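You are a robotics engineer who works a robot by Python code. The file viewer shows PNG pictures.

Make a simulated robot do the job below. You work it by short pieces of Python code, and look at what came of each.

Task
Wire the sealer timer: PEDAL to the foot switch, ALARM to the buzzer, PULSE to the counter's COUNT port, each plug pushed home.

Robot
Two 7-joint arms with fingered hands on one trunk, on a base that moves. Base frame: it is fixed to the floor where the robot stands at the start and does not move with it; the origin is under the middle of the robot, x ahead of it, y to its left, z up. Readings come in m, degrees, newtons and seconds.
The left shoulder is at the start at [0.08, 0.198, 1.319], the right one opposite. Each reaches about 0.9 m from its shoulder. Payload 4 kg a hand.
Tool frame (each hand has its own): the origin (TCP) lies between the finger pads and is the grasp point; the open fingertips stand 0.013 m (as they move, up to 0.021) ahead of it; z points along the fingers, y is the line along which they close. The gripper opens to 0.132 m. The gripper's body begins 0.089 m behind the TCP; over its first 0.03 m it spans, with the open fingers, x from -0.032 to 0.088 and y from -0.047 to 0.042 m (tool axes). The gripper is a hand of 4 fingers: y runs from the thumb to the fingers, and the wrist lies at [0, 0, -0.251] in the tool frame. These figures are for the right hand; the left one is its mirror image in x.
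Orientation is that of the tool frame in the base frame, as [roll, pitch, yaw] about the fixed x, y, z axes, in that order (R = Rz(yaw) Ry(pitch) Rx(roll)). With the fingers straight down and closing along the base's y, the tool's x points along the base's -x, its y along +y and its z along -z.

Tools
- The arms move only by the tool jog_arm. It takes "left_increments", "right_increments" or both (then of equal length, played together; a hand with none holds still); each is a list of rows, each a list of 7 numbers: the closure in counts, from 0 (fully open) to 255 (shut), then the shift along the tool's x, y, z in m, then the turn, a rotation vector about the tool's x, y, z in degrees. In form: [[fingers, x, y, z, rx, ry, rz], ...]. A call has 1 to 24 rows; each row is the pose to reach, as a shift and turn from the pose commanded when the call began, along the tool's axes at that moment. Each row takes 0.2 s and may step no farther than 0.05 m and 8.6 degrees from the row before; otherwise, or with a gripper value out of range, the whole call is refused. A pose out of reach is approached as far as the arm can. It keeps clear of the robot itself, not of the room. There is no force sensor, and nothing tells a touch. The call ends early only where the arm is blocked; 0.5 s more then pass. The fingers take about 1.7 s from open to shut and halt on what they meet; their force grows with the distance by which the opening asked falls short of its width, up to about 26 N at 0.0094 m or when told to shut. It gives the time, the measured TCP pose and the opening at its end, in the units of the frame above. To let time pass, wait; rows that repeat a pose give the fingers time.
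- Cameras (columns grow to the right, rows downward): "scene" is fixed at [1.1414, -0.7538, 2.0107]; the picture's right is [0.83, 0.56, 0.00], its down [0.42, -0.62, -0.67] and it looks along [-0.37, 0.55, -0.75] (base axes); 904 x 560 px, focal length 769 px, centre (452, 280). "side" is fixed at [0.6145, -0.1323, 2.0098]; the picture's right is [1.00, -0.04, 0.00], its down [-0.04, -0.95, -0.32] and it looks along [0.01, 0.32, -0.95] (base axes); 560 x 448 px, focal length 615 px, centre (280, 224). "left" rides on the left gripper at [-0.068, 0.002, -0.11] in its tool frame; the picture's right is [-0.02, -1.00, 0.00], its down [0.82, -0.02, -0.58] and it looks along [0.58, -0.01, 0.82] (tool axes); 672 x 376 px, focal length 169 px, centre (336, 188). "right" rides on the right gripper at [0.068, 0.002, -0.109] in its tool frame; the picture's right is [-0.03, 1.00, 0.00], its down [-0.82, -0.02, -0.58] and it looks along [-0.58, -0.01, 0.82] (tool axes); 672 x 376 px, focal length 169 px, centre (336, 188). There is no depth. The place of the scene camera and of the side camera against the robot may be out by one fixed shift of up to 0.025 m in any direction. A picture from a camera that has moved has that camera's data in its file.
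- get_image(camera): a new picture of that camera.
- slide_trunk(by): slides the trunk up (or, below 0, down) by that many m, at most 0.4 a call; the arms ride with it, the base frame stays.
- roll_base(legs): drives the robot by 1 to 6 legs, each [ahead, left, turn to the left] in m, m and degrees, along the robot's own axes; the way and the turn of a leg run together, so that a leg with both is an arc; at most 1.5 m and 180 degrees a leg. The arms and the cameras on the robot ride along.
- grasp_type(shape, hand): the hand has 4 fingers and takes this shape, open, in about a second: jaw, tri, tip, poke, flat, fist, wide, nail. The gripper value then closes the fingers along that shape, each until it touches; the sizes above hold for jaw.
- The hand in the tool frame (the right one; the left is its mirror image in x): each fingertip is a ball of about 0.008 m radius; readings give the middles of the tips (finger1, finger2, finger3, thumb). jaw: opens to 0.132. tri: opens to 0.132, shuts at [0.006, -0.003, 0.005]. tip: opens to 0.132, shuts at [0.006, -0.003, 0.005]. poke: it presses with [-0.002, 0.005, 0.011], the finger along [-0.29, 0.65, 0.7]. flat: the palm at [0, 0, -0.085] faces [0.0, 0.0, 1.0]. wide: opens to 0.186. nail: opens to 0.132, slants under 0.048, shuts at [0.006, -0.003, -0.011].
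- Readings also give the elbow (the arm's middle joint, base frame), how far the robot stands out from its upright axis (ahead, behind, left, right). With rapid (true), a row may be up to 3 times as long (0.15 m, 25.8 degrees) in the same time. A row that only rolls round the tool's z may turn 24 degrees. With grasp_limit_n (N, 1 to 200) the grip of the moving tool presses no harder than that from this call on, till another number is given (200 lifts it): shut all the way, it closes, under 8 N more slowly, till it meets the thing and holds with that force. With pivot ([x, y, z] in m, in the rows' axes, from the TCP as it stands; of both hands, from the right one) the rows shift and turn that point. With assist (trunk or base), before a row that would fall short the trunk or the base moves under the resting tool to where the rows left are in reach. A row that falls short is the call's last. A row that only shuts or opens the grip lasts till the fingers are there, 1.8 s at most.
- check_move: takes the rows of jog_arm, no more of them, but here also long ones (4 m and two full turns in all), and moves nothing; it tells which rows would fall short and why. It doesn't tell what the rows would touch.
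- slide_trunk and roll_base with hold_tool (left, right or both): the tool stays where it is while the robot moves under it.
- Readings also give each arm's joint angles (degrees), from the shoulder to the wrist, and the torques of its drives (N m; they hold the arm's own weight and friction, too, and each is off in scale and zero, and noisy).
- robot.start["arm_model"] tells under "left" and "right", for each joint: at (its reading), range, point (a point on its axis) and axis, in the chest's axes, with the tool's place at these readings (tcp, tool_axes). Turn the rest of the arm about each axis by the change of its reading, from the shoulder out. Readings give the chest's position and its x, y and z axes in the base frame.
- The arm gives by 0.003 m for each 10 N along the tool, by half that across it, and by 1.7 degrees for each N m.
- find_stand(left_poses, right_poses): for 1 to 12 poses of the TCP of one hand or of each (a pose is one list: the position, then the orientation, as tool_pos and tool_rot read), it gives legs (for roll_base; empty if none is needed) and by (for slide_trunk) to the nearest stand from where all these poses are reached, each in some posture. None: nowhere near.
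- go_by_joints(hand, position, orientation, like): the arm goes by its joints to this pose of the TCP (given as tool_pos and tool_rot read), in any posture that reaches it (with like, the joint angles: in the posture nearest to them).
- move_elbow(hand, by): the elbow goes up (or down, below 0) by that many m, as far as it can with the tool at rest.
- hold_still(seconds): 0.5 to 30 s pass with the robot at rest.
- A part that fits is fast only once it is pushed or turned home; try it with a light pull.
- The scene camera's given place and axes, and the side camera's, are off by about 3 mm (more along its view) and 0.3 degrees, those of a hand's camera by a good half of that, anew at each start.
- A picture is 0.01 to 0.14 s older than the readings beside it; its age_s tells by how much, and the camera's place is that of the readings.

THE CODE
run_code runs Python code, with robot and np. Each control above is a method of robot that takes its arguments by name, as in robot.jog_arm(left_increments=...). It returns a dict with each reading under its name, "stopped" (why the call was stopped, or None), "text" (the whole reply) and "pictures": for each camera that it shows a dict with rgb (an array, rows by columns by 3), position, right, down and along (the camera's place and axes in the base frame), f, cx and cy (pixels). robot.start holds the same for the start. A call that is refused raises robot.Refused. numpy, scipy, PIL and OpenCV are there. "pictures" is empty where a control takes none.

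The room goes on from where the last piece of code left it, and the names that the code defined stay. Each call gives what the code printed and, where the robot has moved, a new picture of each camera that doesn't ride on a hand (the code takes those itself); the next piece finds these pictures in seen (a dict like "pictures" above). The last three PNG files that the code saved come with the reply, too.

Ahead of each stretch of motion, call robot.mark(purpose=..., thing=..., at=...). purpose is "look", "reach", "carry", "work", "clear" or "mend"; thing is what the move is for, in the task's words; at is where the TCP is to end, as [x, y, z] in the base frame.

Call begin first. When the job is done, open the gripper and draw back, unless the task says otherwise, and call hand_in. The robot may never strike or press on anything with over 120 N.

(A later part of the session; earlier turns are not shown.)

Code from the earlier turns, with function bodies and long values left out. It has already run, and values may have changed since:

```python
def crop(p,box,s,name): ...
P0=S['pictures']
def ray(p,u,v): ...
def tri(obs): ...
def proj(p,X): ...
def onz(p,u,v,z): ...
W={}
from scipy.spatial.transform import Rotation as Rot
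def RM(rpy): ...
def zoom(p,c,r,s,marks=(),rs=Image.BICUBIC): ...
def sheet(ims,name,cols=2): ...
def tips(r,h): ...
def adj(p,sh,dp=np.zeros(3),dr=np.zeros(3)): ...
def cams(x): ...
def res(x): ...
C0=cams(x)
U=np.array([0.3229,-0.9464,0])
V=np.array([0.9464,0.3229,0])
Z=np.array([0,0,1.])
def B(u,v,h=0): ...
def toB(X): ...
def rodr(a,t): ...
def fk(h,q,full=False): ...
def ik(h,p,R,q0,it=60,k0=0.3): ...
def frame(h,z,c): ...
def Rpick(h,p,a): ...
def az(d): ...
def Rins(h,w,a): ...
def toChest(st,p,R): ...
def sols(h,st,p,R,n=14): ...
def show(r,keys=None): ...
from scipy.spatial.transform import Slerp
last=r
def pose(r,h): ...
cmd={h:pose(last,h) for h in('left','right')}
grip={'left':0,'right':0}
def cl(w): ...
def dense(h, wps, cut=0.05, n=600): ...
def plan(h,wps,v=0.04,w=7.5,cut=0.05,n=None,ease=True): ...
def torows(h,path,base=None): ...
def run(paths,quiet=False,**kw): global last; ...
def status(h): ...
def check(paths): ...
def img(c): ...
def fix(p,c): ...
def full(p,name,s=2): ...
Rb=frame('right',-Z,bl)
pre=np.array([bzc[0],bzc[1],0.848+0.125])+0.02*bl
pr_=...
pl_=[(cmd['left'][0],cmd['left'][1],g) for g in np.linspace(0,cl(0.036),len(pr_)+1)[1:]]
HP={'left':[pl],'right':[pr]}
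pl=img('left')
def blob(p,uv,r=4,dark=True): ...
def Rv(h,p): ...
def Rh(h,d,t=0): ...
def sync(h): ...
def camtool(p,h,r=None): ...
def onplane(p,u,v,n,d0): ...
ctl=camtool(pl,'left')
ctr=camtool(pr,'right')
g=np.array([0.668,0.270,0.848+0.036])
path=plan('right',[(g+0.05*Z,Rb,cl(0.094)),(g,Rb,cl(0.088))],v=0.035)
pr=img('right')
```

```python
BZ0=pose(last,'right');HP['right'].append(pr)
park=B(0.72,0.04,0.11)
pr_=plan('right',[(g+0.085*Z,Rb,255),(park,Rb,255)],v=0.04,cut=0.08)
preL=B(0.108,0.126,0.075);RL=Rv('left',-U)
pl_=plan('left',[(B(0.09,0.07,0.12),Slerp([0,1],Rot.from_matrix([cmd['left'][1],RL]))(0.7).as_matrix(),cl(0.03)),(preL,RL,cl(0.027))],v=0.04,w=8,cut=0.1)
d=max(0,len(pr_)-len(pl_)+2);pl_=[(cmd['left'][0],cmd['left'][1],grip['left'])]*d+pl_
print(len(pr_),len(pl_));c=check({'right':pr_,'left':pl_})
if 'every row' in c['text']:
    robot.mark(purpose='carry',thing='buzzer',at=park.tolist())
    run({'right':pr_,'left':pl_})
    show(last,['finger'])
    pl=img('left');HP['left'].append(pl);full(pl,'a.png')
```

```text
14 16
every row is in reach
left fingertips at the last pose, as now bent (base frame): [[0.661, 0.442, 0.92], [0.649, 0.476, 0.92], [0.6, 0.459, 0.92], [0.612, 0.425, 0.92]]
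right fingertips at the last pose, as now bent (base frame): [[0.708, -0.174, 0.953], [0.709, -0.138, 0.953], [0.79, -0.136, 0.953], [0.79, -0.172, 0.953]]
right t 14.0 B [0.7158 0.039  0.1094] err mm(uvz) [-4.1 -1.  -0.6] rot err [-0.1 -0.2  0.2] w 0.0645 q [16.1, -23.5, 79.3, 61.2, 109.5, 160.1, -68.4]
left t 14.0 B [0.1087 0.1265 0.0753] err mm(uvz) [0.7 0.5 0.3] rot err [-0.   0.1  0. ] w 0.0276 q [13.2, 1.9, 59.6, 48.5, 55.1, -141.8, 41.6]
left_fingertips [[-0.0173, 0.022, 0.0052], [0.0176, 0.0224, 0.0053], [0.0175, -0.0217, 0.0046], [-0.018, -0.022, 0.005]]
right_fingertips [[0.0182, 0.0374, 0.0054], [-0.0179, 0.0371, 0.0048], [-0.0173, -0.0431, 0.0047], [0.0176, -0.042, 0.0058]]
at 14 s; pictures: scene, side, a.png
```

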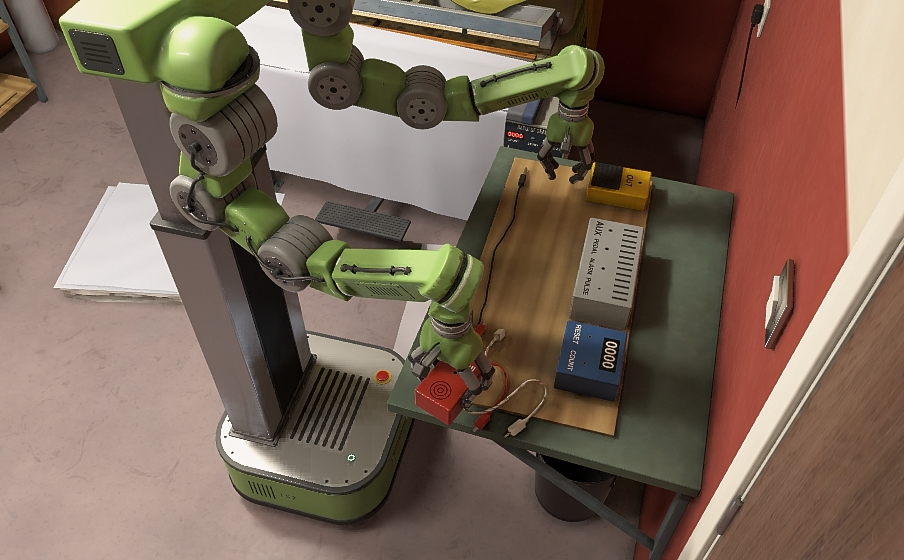

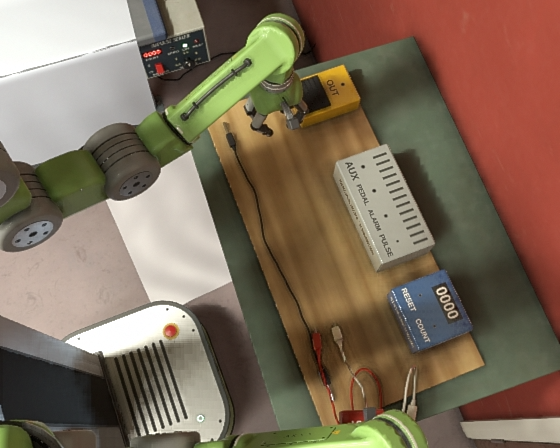

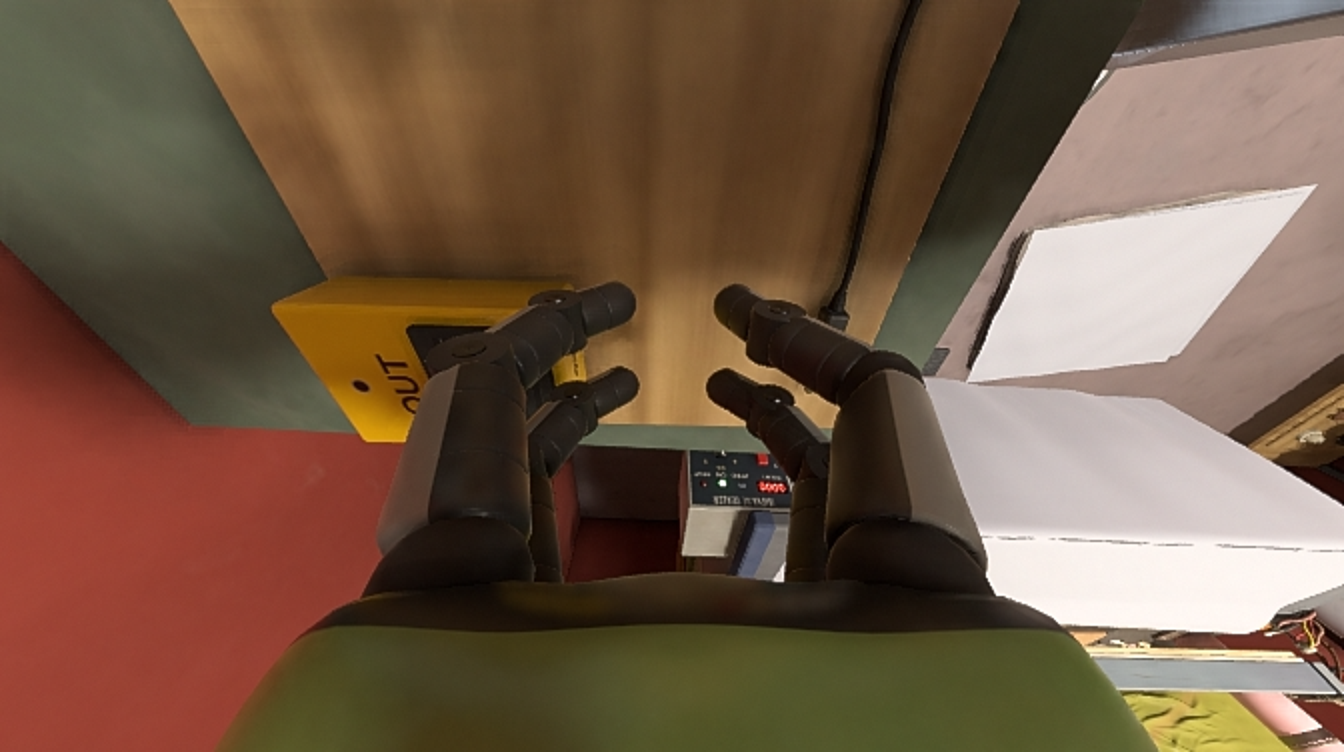

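```python
s1=seen['scene'];d1=seen['side']
pr=img('right');full(pr,'b.png')
zoom(s1,(480,385),(85,70),8).save('a.png')
sheet([zoom(d1,(365,385),(70,62),6),zoom(P0['scene'],(535,245),(45,45),9),zoom(HP['left'][0],(580,40),(90,40),5),zoom(HP['right'][1],(335,150),(60,70),5)],'c.png')
```

```text
at 14 s; pictures: b.png, a.png, c.png
```

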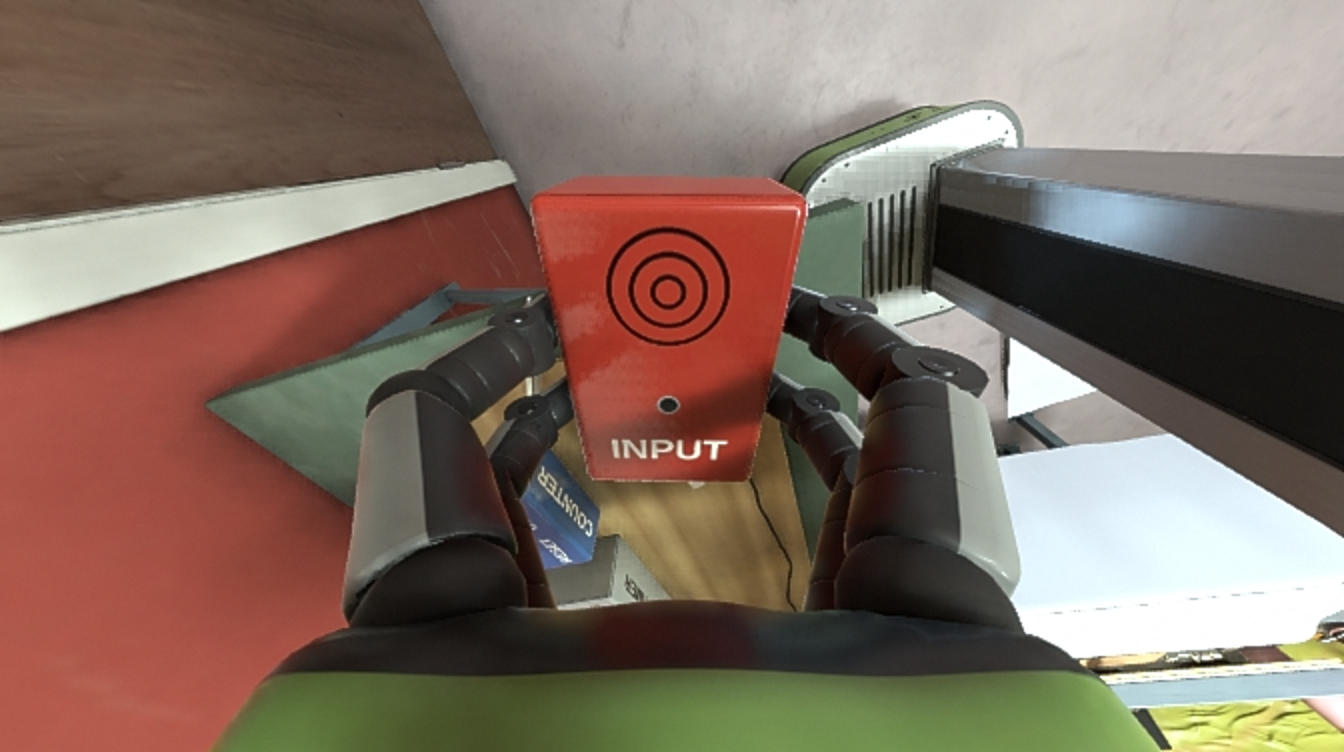

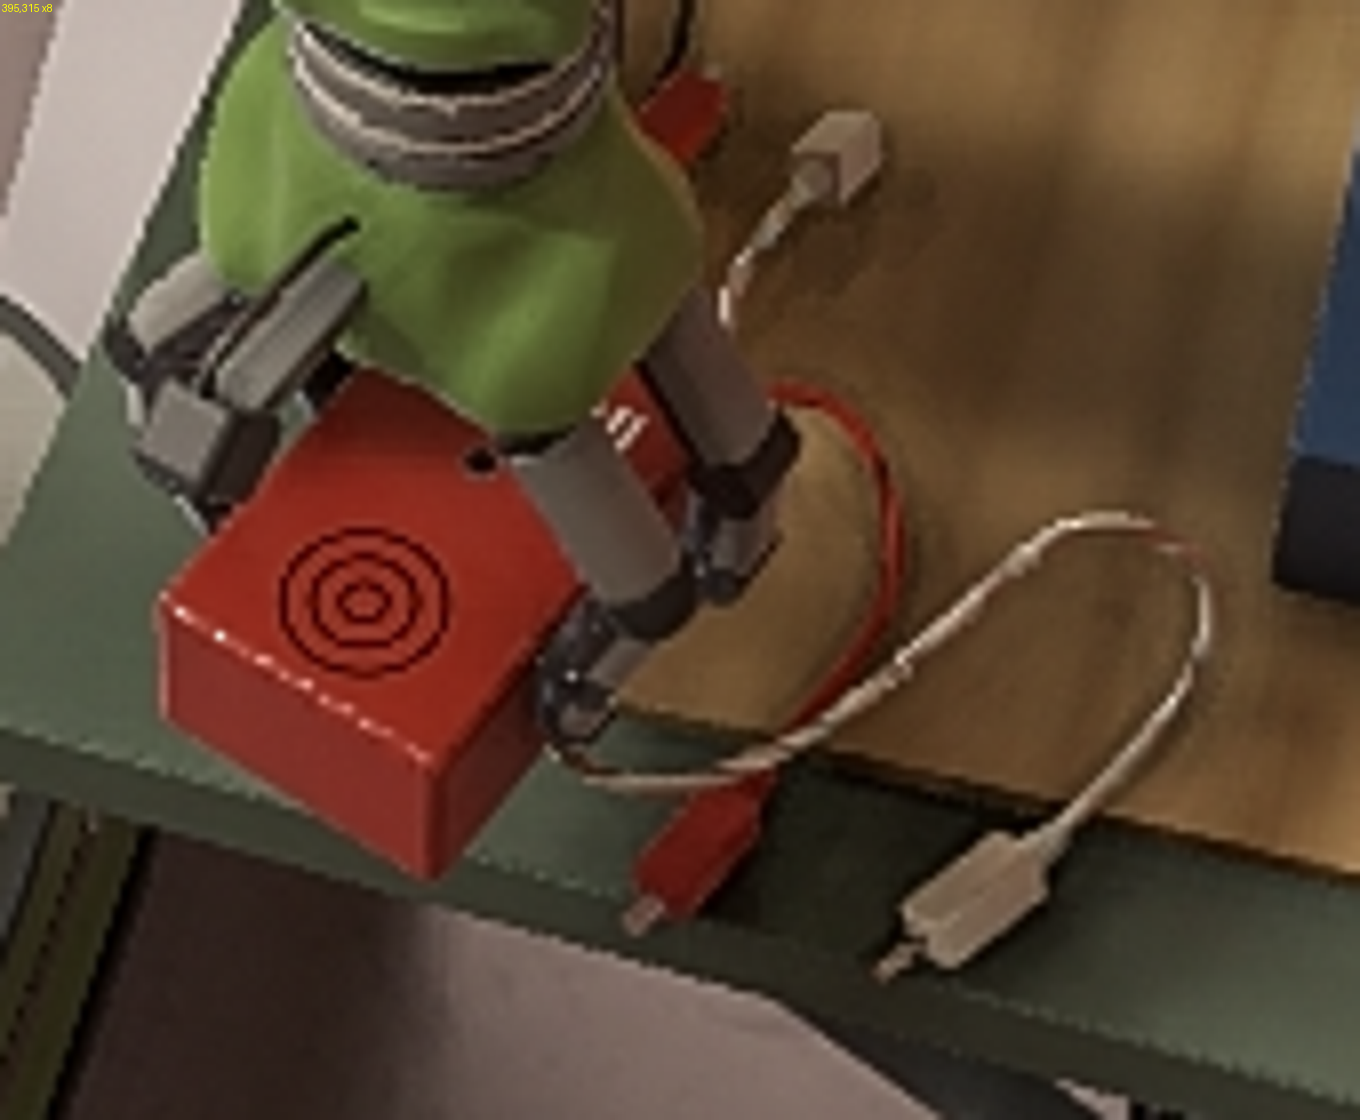

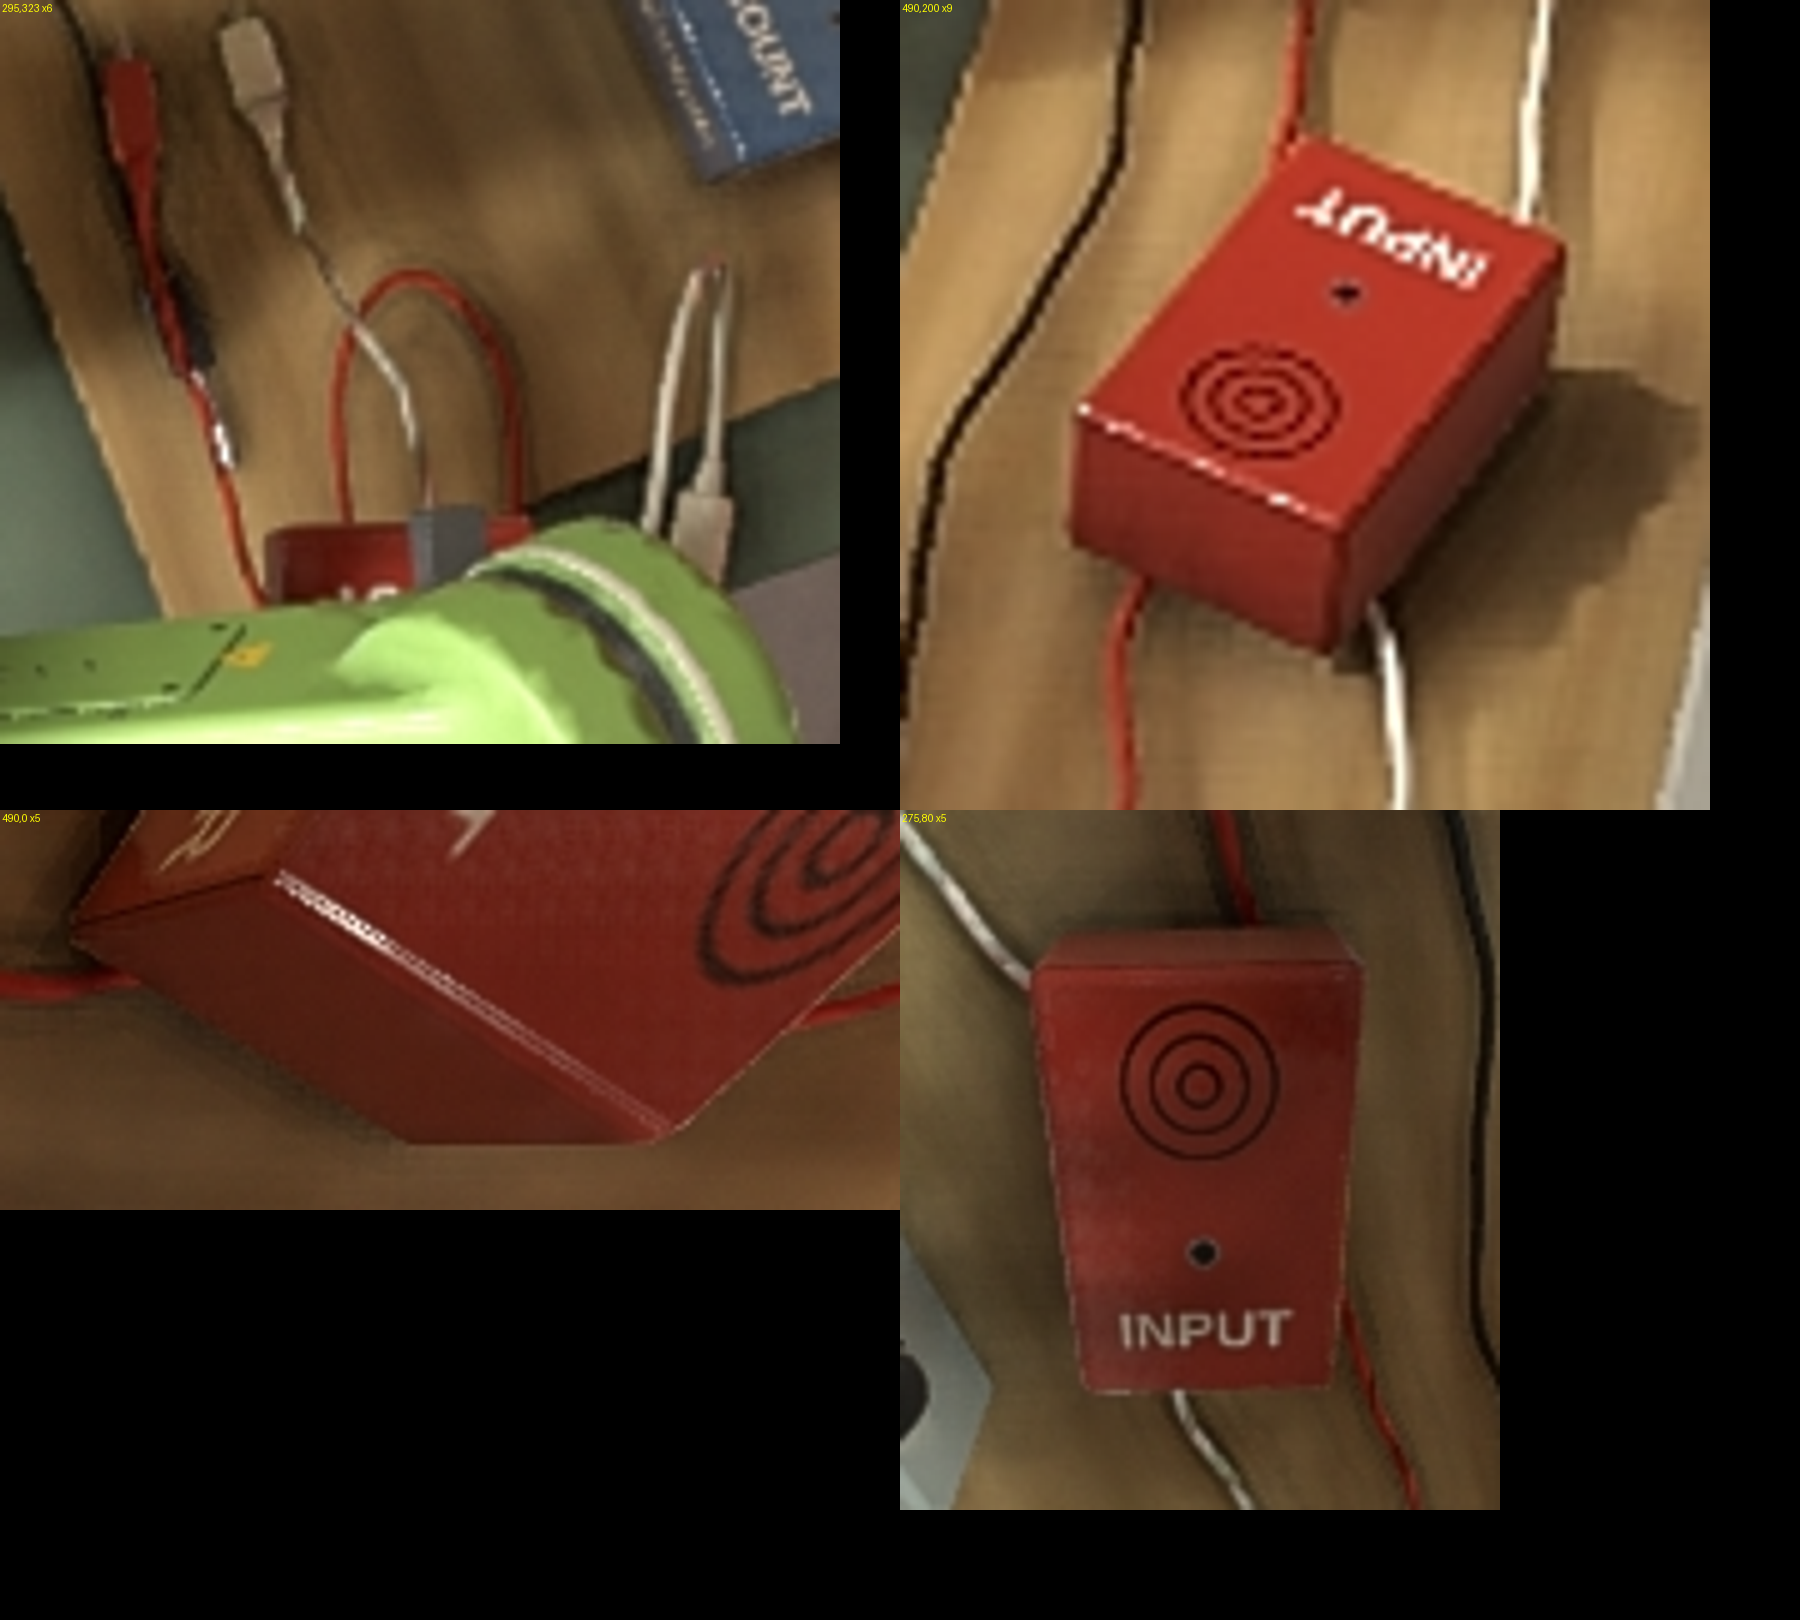

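```python
def T2(a,b,S_=None,D_=None):
    X,e=tri([(C0['scene'],*a),(C0['side'],*b)]);return np.round(toB(X),4),round(e[0],4)
f=lambda x,y:(395+x/8,315+y/8);g_=lambda x,y:(295+x/6,323+y/6)
print('whiteL centre',T2(f(838,160),g_(252,62)))
print('whiteL tail',T2(f(815,180),g_(262,108)))
print('whiteL relief end',T2(f(785,215),g_(275,150)))
print('redL tip',T2(f(712,72),g_(124,40)))
print('redL centre',T2(f(683,115),g_(131,105)))
print('whiteR tail',T2(f(1030,858),g_(706,497)))
print('white loop',T2(f(1170,535),g_(712,262)))
print('red loop',T2(f(800,390),g_(410,272)))
for nm,q in {'whiteR':f(975,900),'whiteRtip':f(880,975),'redR':f(700,850),'redRtip':f(632,925)}.items(): print(nm,np.round(toB(onz(C0['scene'],*q,0.845)),3))
for nm,q in {'tab corner':(389,406),'tab far':(700,492),'tab mid':(600,468)}.items(): print(nm,np.round(toB(onz(C0['scene'],*q,0.838)),3))
sheet([zoom(s1,(492,335),(25,20),16),zoom(d1,(328,345),(25,25),16)],'a.png')
```

```text
whiteL centre (array([0.5282, 0.0845, 0.0122]), 0.0004)
whiteL tail (array([0.5429, 0.0812, 0.0217]), 0.0002)
whiteL relief end (array([0.5567, 0.0784, 0.0254]), 0.001)
redL tip (array([0.5075, 0.05  , 0.0086]), 0.001)
redL centre (array([0.5267, 0.0456, 0.0138]), 0.0008)
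whiteR tail (array([0.6956, 0.1638, 0.004 ]), 0.0009)
white loop (array([0.6349, 0.1816, 0.0483]), 0.002)
red loop (array([0.6063, 0.0972, 0.0324]), 0.0051)
whiteR [ 0.704  0.155 -0.003]
whiteRtip [ 0.727  0.139 -0.003]
redR [ 0.708  0.095 -0.003]
redRtip [ 0.73   0.085 -0.003]
tab corner [ 0.717 -0.072 -0.01 ]
tab far [ 0.739  0.467 -0.01 ]
tab mid [ 0.739  0.304 -0.01 ]
at 14 s; pictures: a.png
```

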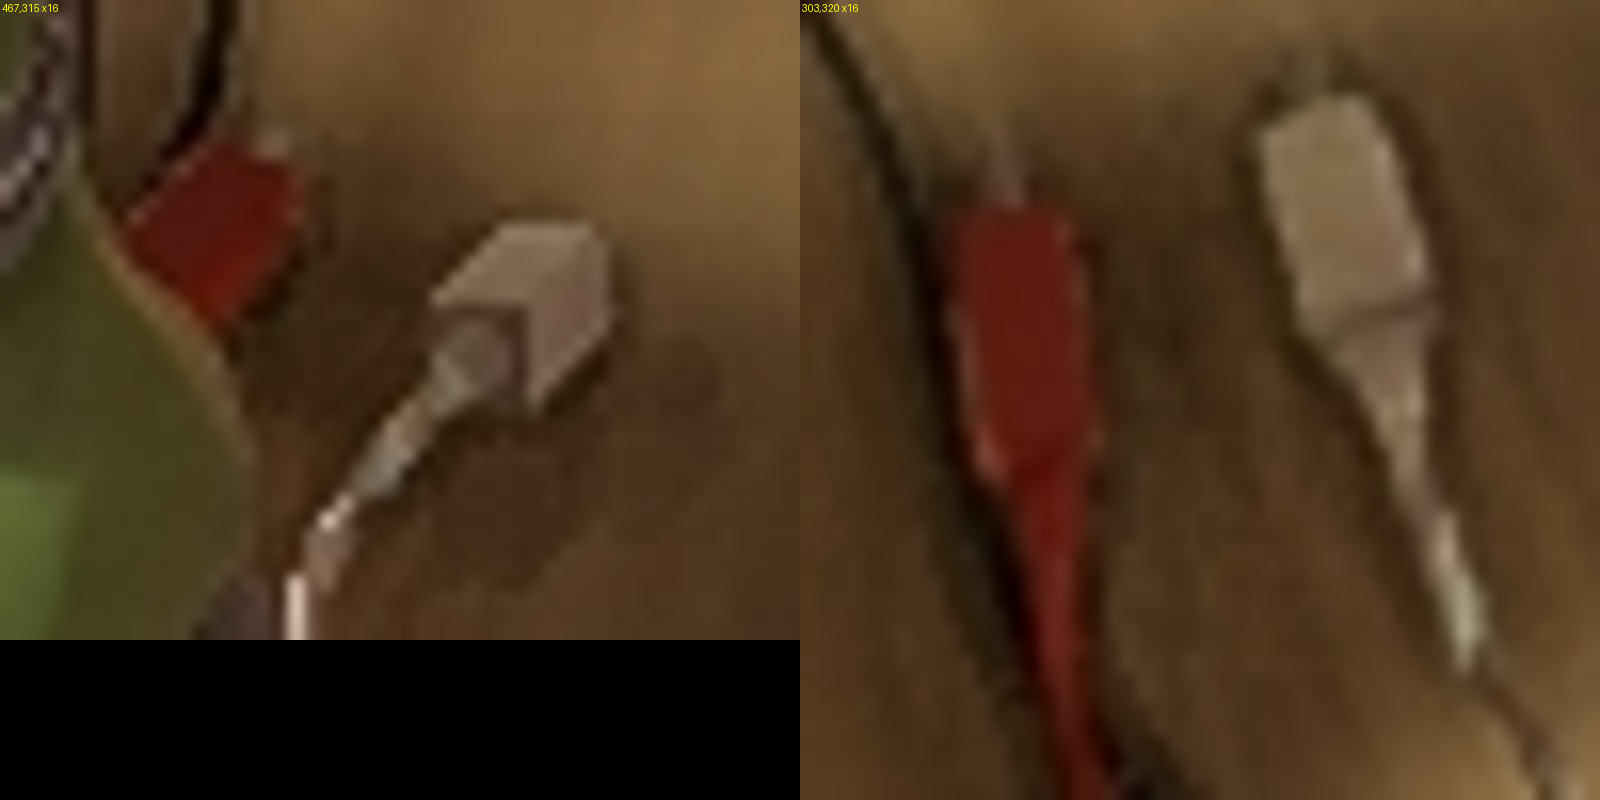

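```python
def chest(): 
    return np.array(last['chest position']),rodr(Z,np.radians(last['robot x, y, heading'][2]))
def simpath(h,path,q=None,pr=True):
    q=np.array(last[h+'_joint angles']) if q is None else q;c,Rc=chest();out=[]
    for p,R,g in path:
        q,e=ik(h,Rc.T@(p-c),Rc.T@R,q,14,0.15);out.append(q)
        if pr: print(np.round(q).astype(int),round(e,4), 'elbow',np.round(toB(c+Rc@fk(h,q,True)[3][3]),2))
    return out
sync('right');sync('left')
Rt=rodr(U,np.radians(8))@rodr(V,np.radians(35))@rodr(Z,np.radians(12))@Rb
print('z',Rt[:,2]@U,Rt[:,2]@V,Rt[2,2],'c',Rt[:,0]@U,Rt[:,0]@V)
hold=B(0.56,0.10,0.195)
pr_=plan('right',[(hold,Rt,255)],v=0.025,w=5)
simpath('right',pr_)
pl_=plan('left',[(B(0.2,0.09,0.13),Slerp([0,1],Rot.from_matrix([cmd['left'][1],Rh('left',-55)]))(0.4).as_matrix(),cl(0.03)),(B(0.33,0.05,0.095),Rh('left',-55),cl(0.034))],v=0.04,w=8,cut=0.12)
simpath('left',pl_)
c=check({'right':pr_,'left':pl_})
```

```text
z -0.5735584745237 0.1140003600725033 -0.8111801129037692 c 0.8152292586936019 -0.017035172237756052
[ 16 -23  81  59 113 159 -67] 0.0 elbow [ 0.64 -0.24  0.26]
[ 16 -23  84  57 118 159 -67] 0.0 elbow [ 0.64 -0.24  0.27]
[ 16 -23  85  55 123 160 -66] 0.0 elbow [ 0.64 -0.23  0.27]
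[ 15 -22  86  54 128 160 -65] 0.0 elbow [ 0.64 -0.23  0.28]
[ 15 -20  85  54 133 160 -64] 0.0 elbow [ 0.64 -0.22  0.28]
[ 15 -18  84  54 138 160 -63] 0.0 elbow [ 0.64 -0.22  0.28]
[ 14 -16  81  55 144 159 -61] 0.0 elbow [ 0.64 -0.21  0.27]
[ 14 -13  78  57 150 158 -58] 0.0 elbow [ 0.64 -0.2   0.27]
[ 13 -12  76  57 153 157 -57] 0.0 elbow [ 0.64 -0.2   0.27]
[  14    0   63   46   58 -141   43] 0.0 elbow [ 0.18 -0.17  0.26]
[  16   -5   70   45   65 -141   45] 0.0 elbow [ 0.18 -0.19  0.27]
[  18  -10   75   45   72 -139   47] 0.0 elbow [ 0.18 -0.2   0.27]
[  20  -15   79   46   78 -138   48] 0.0 elbow [ 0.18 -0.22  0.27]
[  21  -20   82   48   84 -135   49] 0.0 elbow [ 0.18 -0.23  0.27]
[  23  -25   82   51   88 -132   48] 0.0 elbow [ 0.18 -0.25  0.26]
[  25  -29   80   55   92 -127   46] 0.0 elbow [ 0.19 -0.27  0.25]
[  26  -32   76   59   95 -121   43] 0.0 elbow [ 0.19 -0.28  0.24]
[  26  -35   73   62   99 -116   40] 0.0 elbow [ 0.2  -0.3   0.22]
[  27  -37   69   64  102 -110   35] 0.0 elbow [ 0.21 -0.32  0.22]
[  26  -39   65   65  107 -105   30] 0.0 elbow [ 0.22 -0.33  0.21]
[ 25 -40  60  66 111 -99  25] 0.0 elbow [ 0.23 -0.35  0.2 ]
[ 22 -41  56  66 118 -94  18] 0.0 elbow [ 0.23 -0.36  0.19]
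[ 21 -40  53  66 120 -92  16] 0.0 elbow [ 0.23 -0.37  0.19]
every row is in reach
left fingertips at the last pose, as now bent (base frame): [[0.647, 0.231, 0.962], [0.647, 0.231, 0.926], [0.621, 0.196, 0.926], [0.621, 0.196, 0.962]]
right fingertips at the last pose, as now bent (base frame): [[0.721, -0.008, 1.025], [0.713, 0.02, 1.046], [0.79, 0.04, 1.053], [0.798, 0.012, 1.032]]
at 14 s; pictures: scene, side
```

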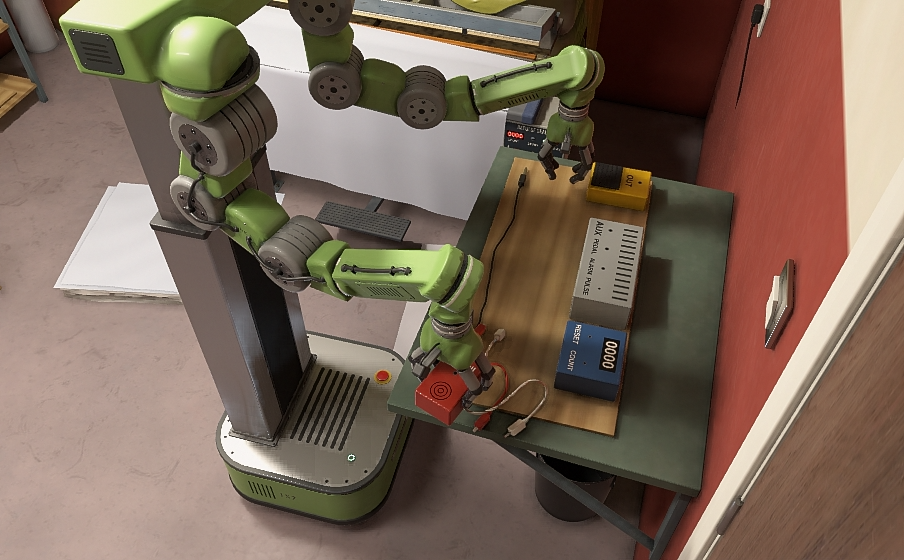

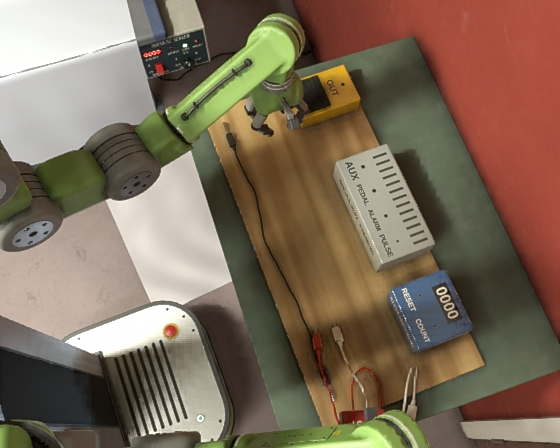

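```python
def mixR(A,Bm,t): return Slerp([0,1],Rot.from_matrix([A,Bm]))(t).as_matrix()
pr_=plan('right',[(B(0.665,0.065,0.16),mixR(cmd['right'][1],Rt,0.6),255),(hold,Rt,255)],v=0.02,w=4,cut=0.08,n=14)
robot.mark(purpose='mend',thing='buzzer and the leads caught under it',at=hold.tolist())
run({'right':pr_,'left':pl_})
pl=img('left');HP['left'].append(pl);full(pl,'a.png')
pr=img('right');full(pr,'b.png')
```

```text
right t 18.1 B [0.5615 0.0971 0.194 ] err mm(uvz) [ 1.5 -2.9 -1. ] rot err [ 0.2  0.4 -0.1] w 0.0645 q [13.3, -11.5, 73.1, 61.4, 150.1, 159.8, -59.5]
left t 18.1 B [0.3297 0.0485 0.0965] err mm(uvz) [-0.3 -1.5  1.5] rot err [-0.3  0.3  0.1] w 0.0334 q [21.5, -40.4, 52.3, 67.0, 119.8, -92.0, 15.9]
at 18 s; pictures: scene, side, a.png, b.png
```

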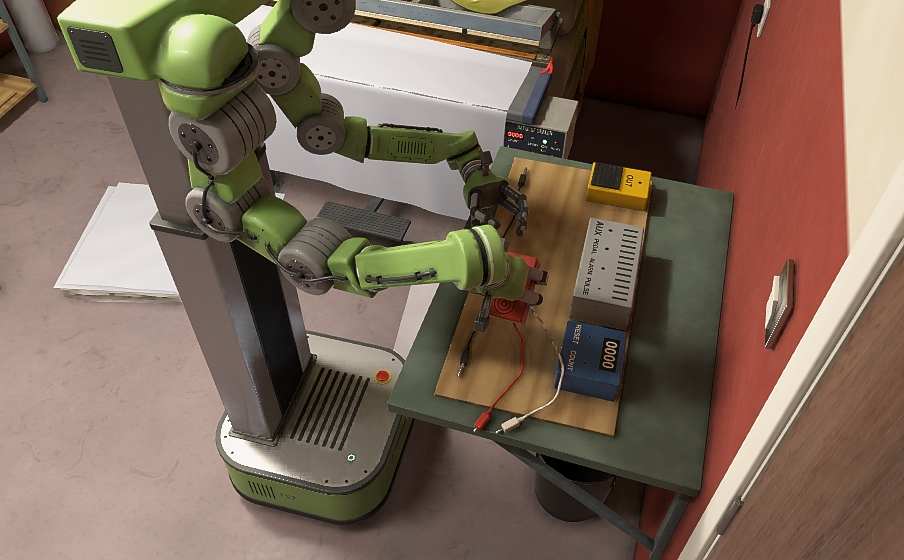

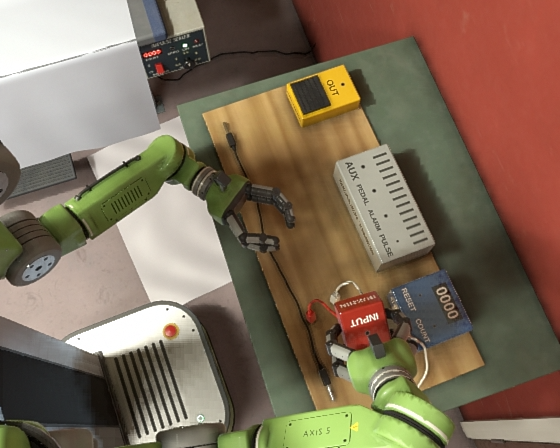

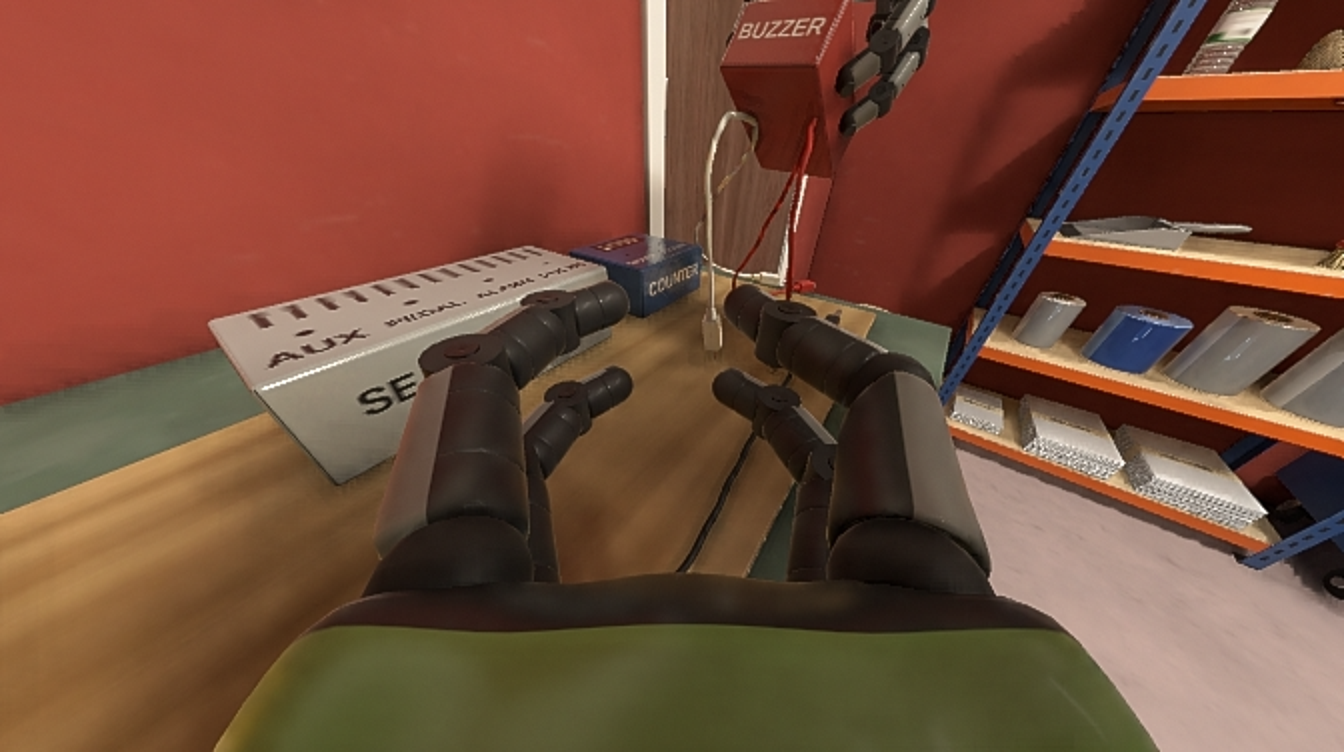

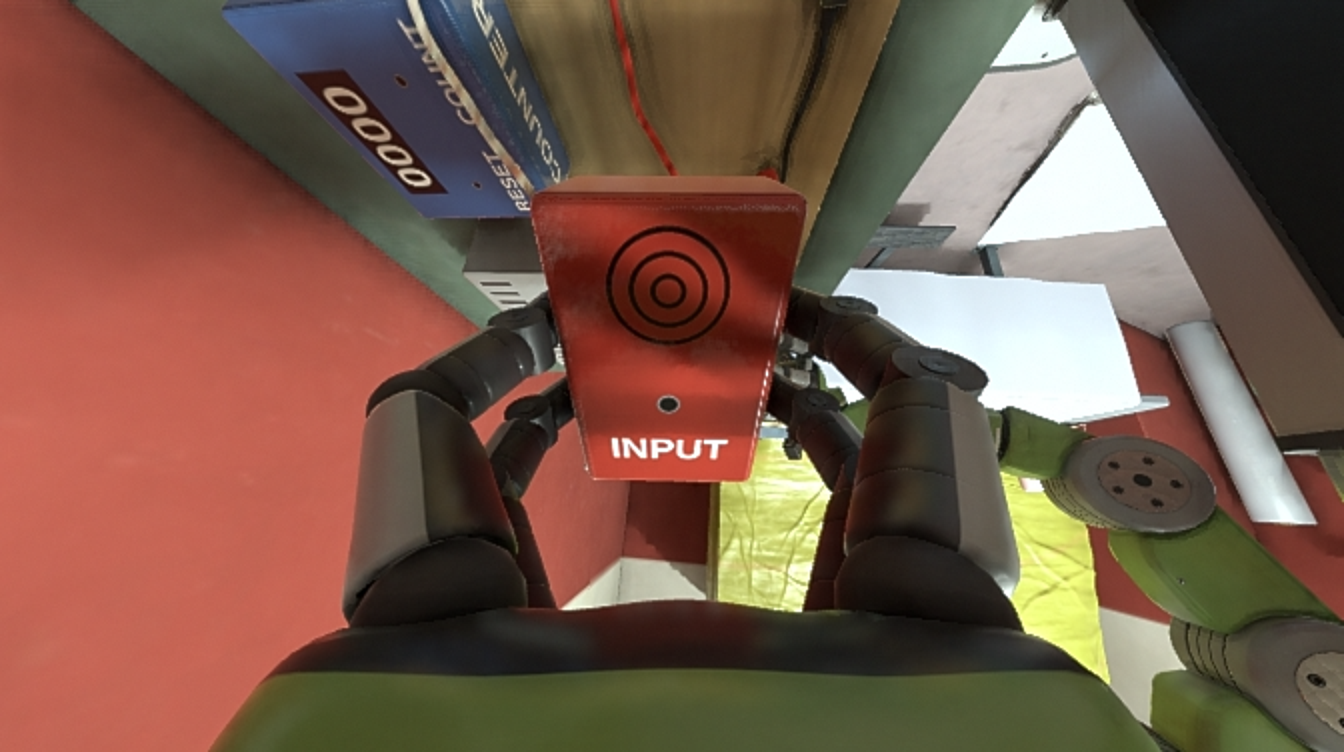

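```python
s2=seen['scene'];d2=seen['side']
zoom(pl,(385,100),(55,90),8).save('a.png')
sheet([zoom(d2,(345,315),(50,45),8),zoom(s2,(515,350),(60,90),5)],'b.png')
```

```text
at 18 s; pictures: a.png, b.png
```

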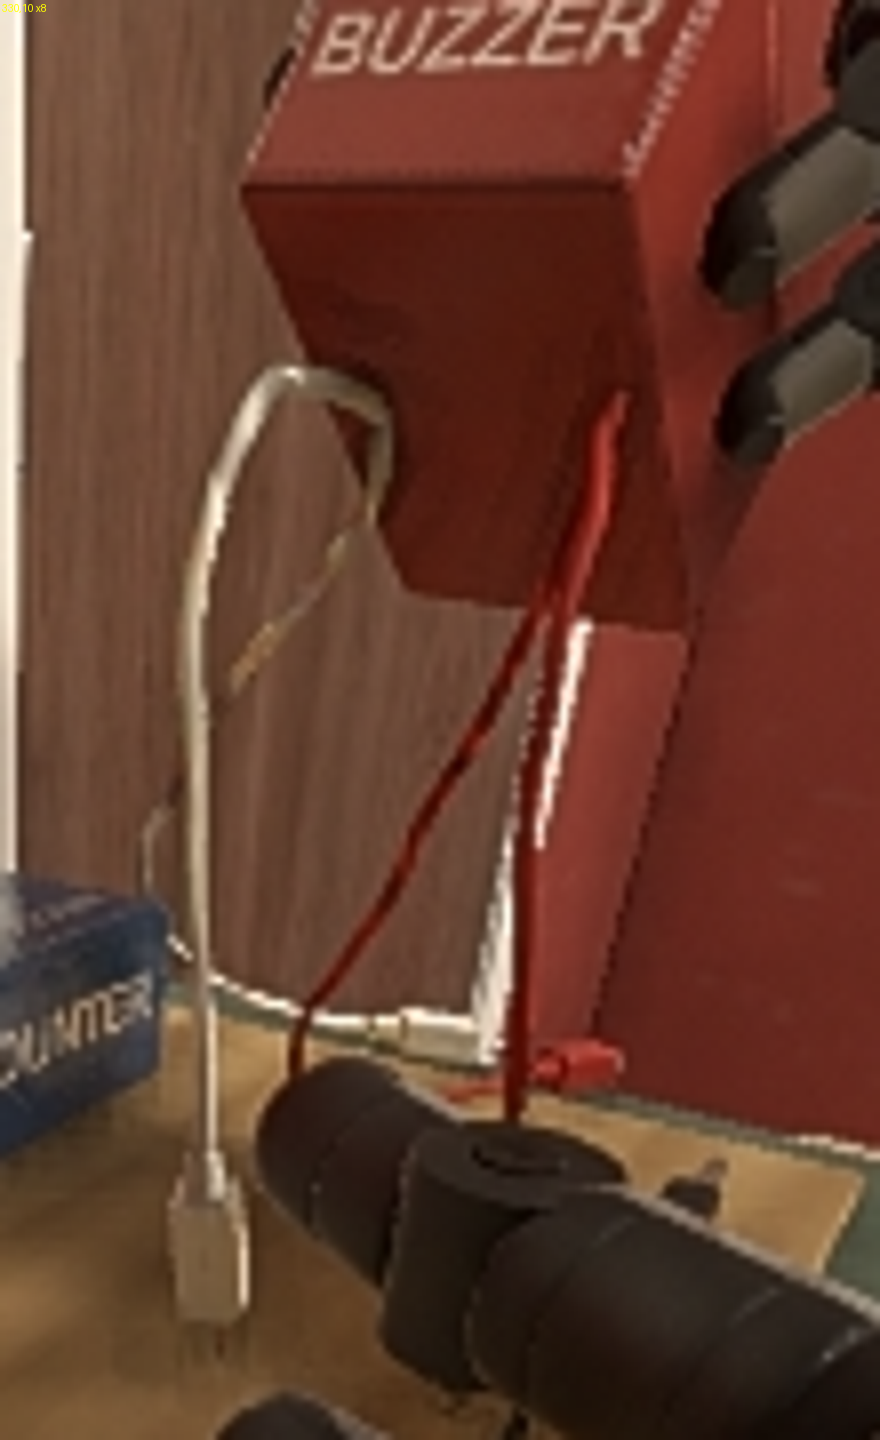

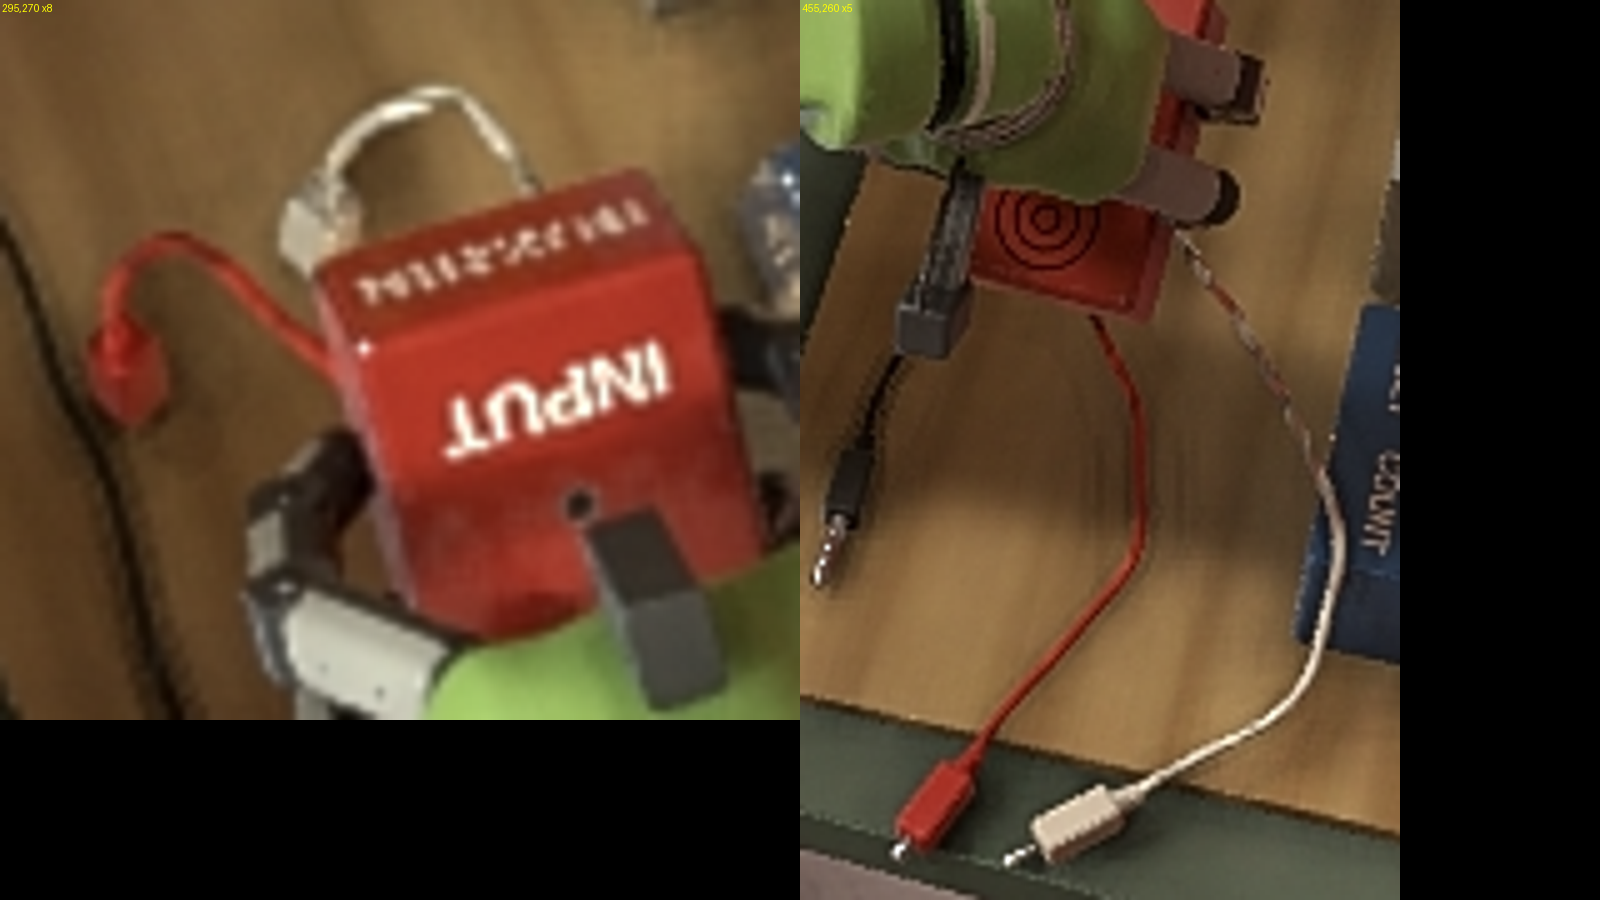

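```python
for i in range(3):
    q=robot.get_image(camera='left');p=q['pictures']['left'];print(q['text'],q['taken'],p['position'],p['along'],p['right'])
print(pl['position'],pl['along']);print(last['text'])
ct=camtool(p,'left');print({k:np.round(ct[k],4) for k in('position','right','down','along')})
fl=lambda x,y:(330+x/8,10+y/8);fs=lambda x,y:(295+x/8,270+y/8)
for nm,a,b in [('w tail',fl(210,1195),fs(322,200)),('w mid',fl(212,1255),fs(320,232)),('w front',fl(213,1310),fs(325,262)),('w bend',fl(285,373),fs(440,92))]:
    X,e=tri([(p,*a),(C0['side'],*b)]);print(nm,np.round(toB(X),4),np.round(e,4))
t,R=pose(last,'right')
for nm,a in [('w stuck',fl(385,410)),('r stuck',fl(620,400)),('c1',fl(242,187)),('c2',fl(625,182)),('c3',fl(688,630)),('c4',fl(405,588))]:
    X=onplane(p,*a,R[:,2],R[:,2]@t+0.031);print(nm,np.round(toB(X),4),np.round(R.T@(X-t),4))
print('red plug',np.round(toB(onz(C0['side'],*fs(128,375),0.848+0.03)),4))
zoom(p,(357,165),(20,22),20).save('a.png')
```

```text
taken  [0.5423 0.2808 1.0134] [ 0.6503 -0.489  -0.5814] [-0.5868 -0.8094  0.0245]
taken  [0.5423 0.2808 1.0134] [ 0.6503 -0.489  -0.5814] [-0.5868 -0.8094  0.0245]
taken  [0.5423 0.2808 1.0134] [ 0.6503 -0.489  -0.5814] [-0.5868 -0.8094  0.0245]
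[0.5423 0.2808 1.0134] [ 0.6503 -0.489  -0.5814]
time: 18.1
left_tool_pos: [0.629, 0.2157, 0.9445]
left_tool_rot: [169.4, 89.7, 133.5]
left_grip_width: 0.0334
left_shape: tip
left_fingertips: [[-0.0177, 0.0253, 0.0052], [0.0176, 0.025, 0.0052], [0.0184, -0.0253, 0.005], [-0.0183, -0.0247, 0.0057]]
left_joint angles: [21.5, -40.4, 52.3, 67.0, 119.8, -92.0, 15.9]
left_joint torques: [1.11, 3.24, 9.16, 6.13, 0.99, 0.23, 0.06]
left_elbow: [0.2028, 0.1715, 1.0406]
right_tool_pos: [0.7498, 0.012, 1.042]
right_tool_rot: [-173.9, 35.0, -72.3]
right_grip_width: 0.0645
right_shape: jaw
right_fingertips: [[0.0182, 0.0374, 0.0054], [-0.0179, 0.0371, 0.0048], [-0.0173, -0.0431, 0.0047], [0.019, -0.0418, 0.0051]]
right_joint angles: [13.3, -11.5, 73.1, 61.4, 150.1, 159.8, -59.5]
right_joint torques: [-0.5, 12.8, 15.32, 8.03, 1.44, 1.0, 0.03]
right_elbow: [0.4944, -0.1624, 1.1116]
left joints allow a turn about the tool's z of: [190.0, 0.0]
right joints allow a turn about the tool's z of: [230.0, -120.0]
trunk travel left (down, up): [-0.731, 0.109]
robot x, y, heading: [0.2229, -0.0135, 19.4]
stands out: [0.575, 0.275, 0.352, 0.352]
chest position: [0.2254, -0.0138, 1.3249]
chest axes: [[0.9438, 0.3306, -0.0023], [-0.3306, 0.9438, 0.0004], [0.0023, 0.0004, 1.0]]
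{'position': array([-0.0683,  0.002 , -0.1088]), 'right': array([-2.550e-02, -9.997e-01, -9.000e-04]), 'down': array([ 0.8163, -0.0203, -0.5773]), 'along': array([ 0.5772, -0.0154,  0.8165])}
w tail [0.4658 0.1037 0.0442] [0.0008 0.0008]
w mid [0.4699 0.1033 0.0286] [0.0003 0.0003]
w front [0.4745 0.1041 0.0127] [0.0005 0.0005]
w bend [0.4758 0.112  0.1776] [0.0022 0.0022]
w stuck [0.5398 0.1207 0.1745] [-0.007 -0.02   0.031]
r stuck [0.5282 0.0734 0.1758] [-0.0165  0.0278  0.031 ]
c1 [0.5025 0.1347 0.2026] [-0.0539 -0.0334  0.031 ]
c2 [0.4942 0.0691 0.1988] [-0.0574  0.0328  0.031 ]
c3 [0.5775 0.0643 0.14  ] [0.0446 0.036  0.031 ]
c4 [0.5868 0.1307 0.1431] [ 0.0494 -0.031   0.031 ]
red plug [0.4848 0.0494 0.03  ]
at 18 s; pictures: a.png
```

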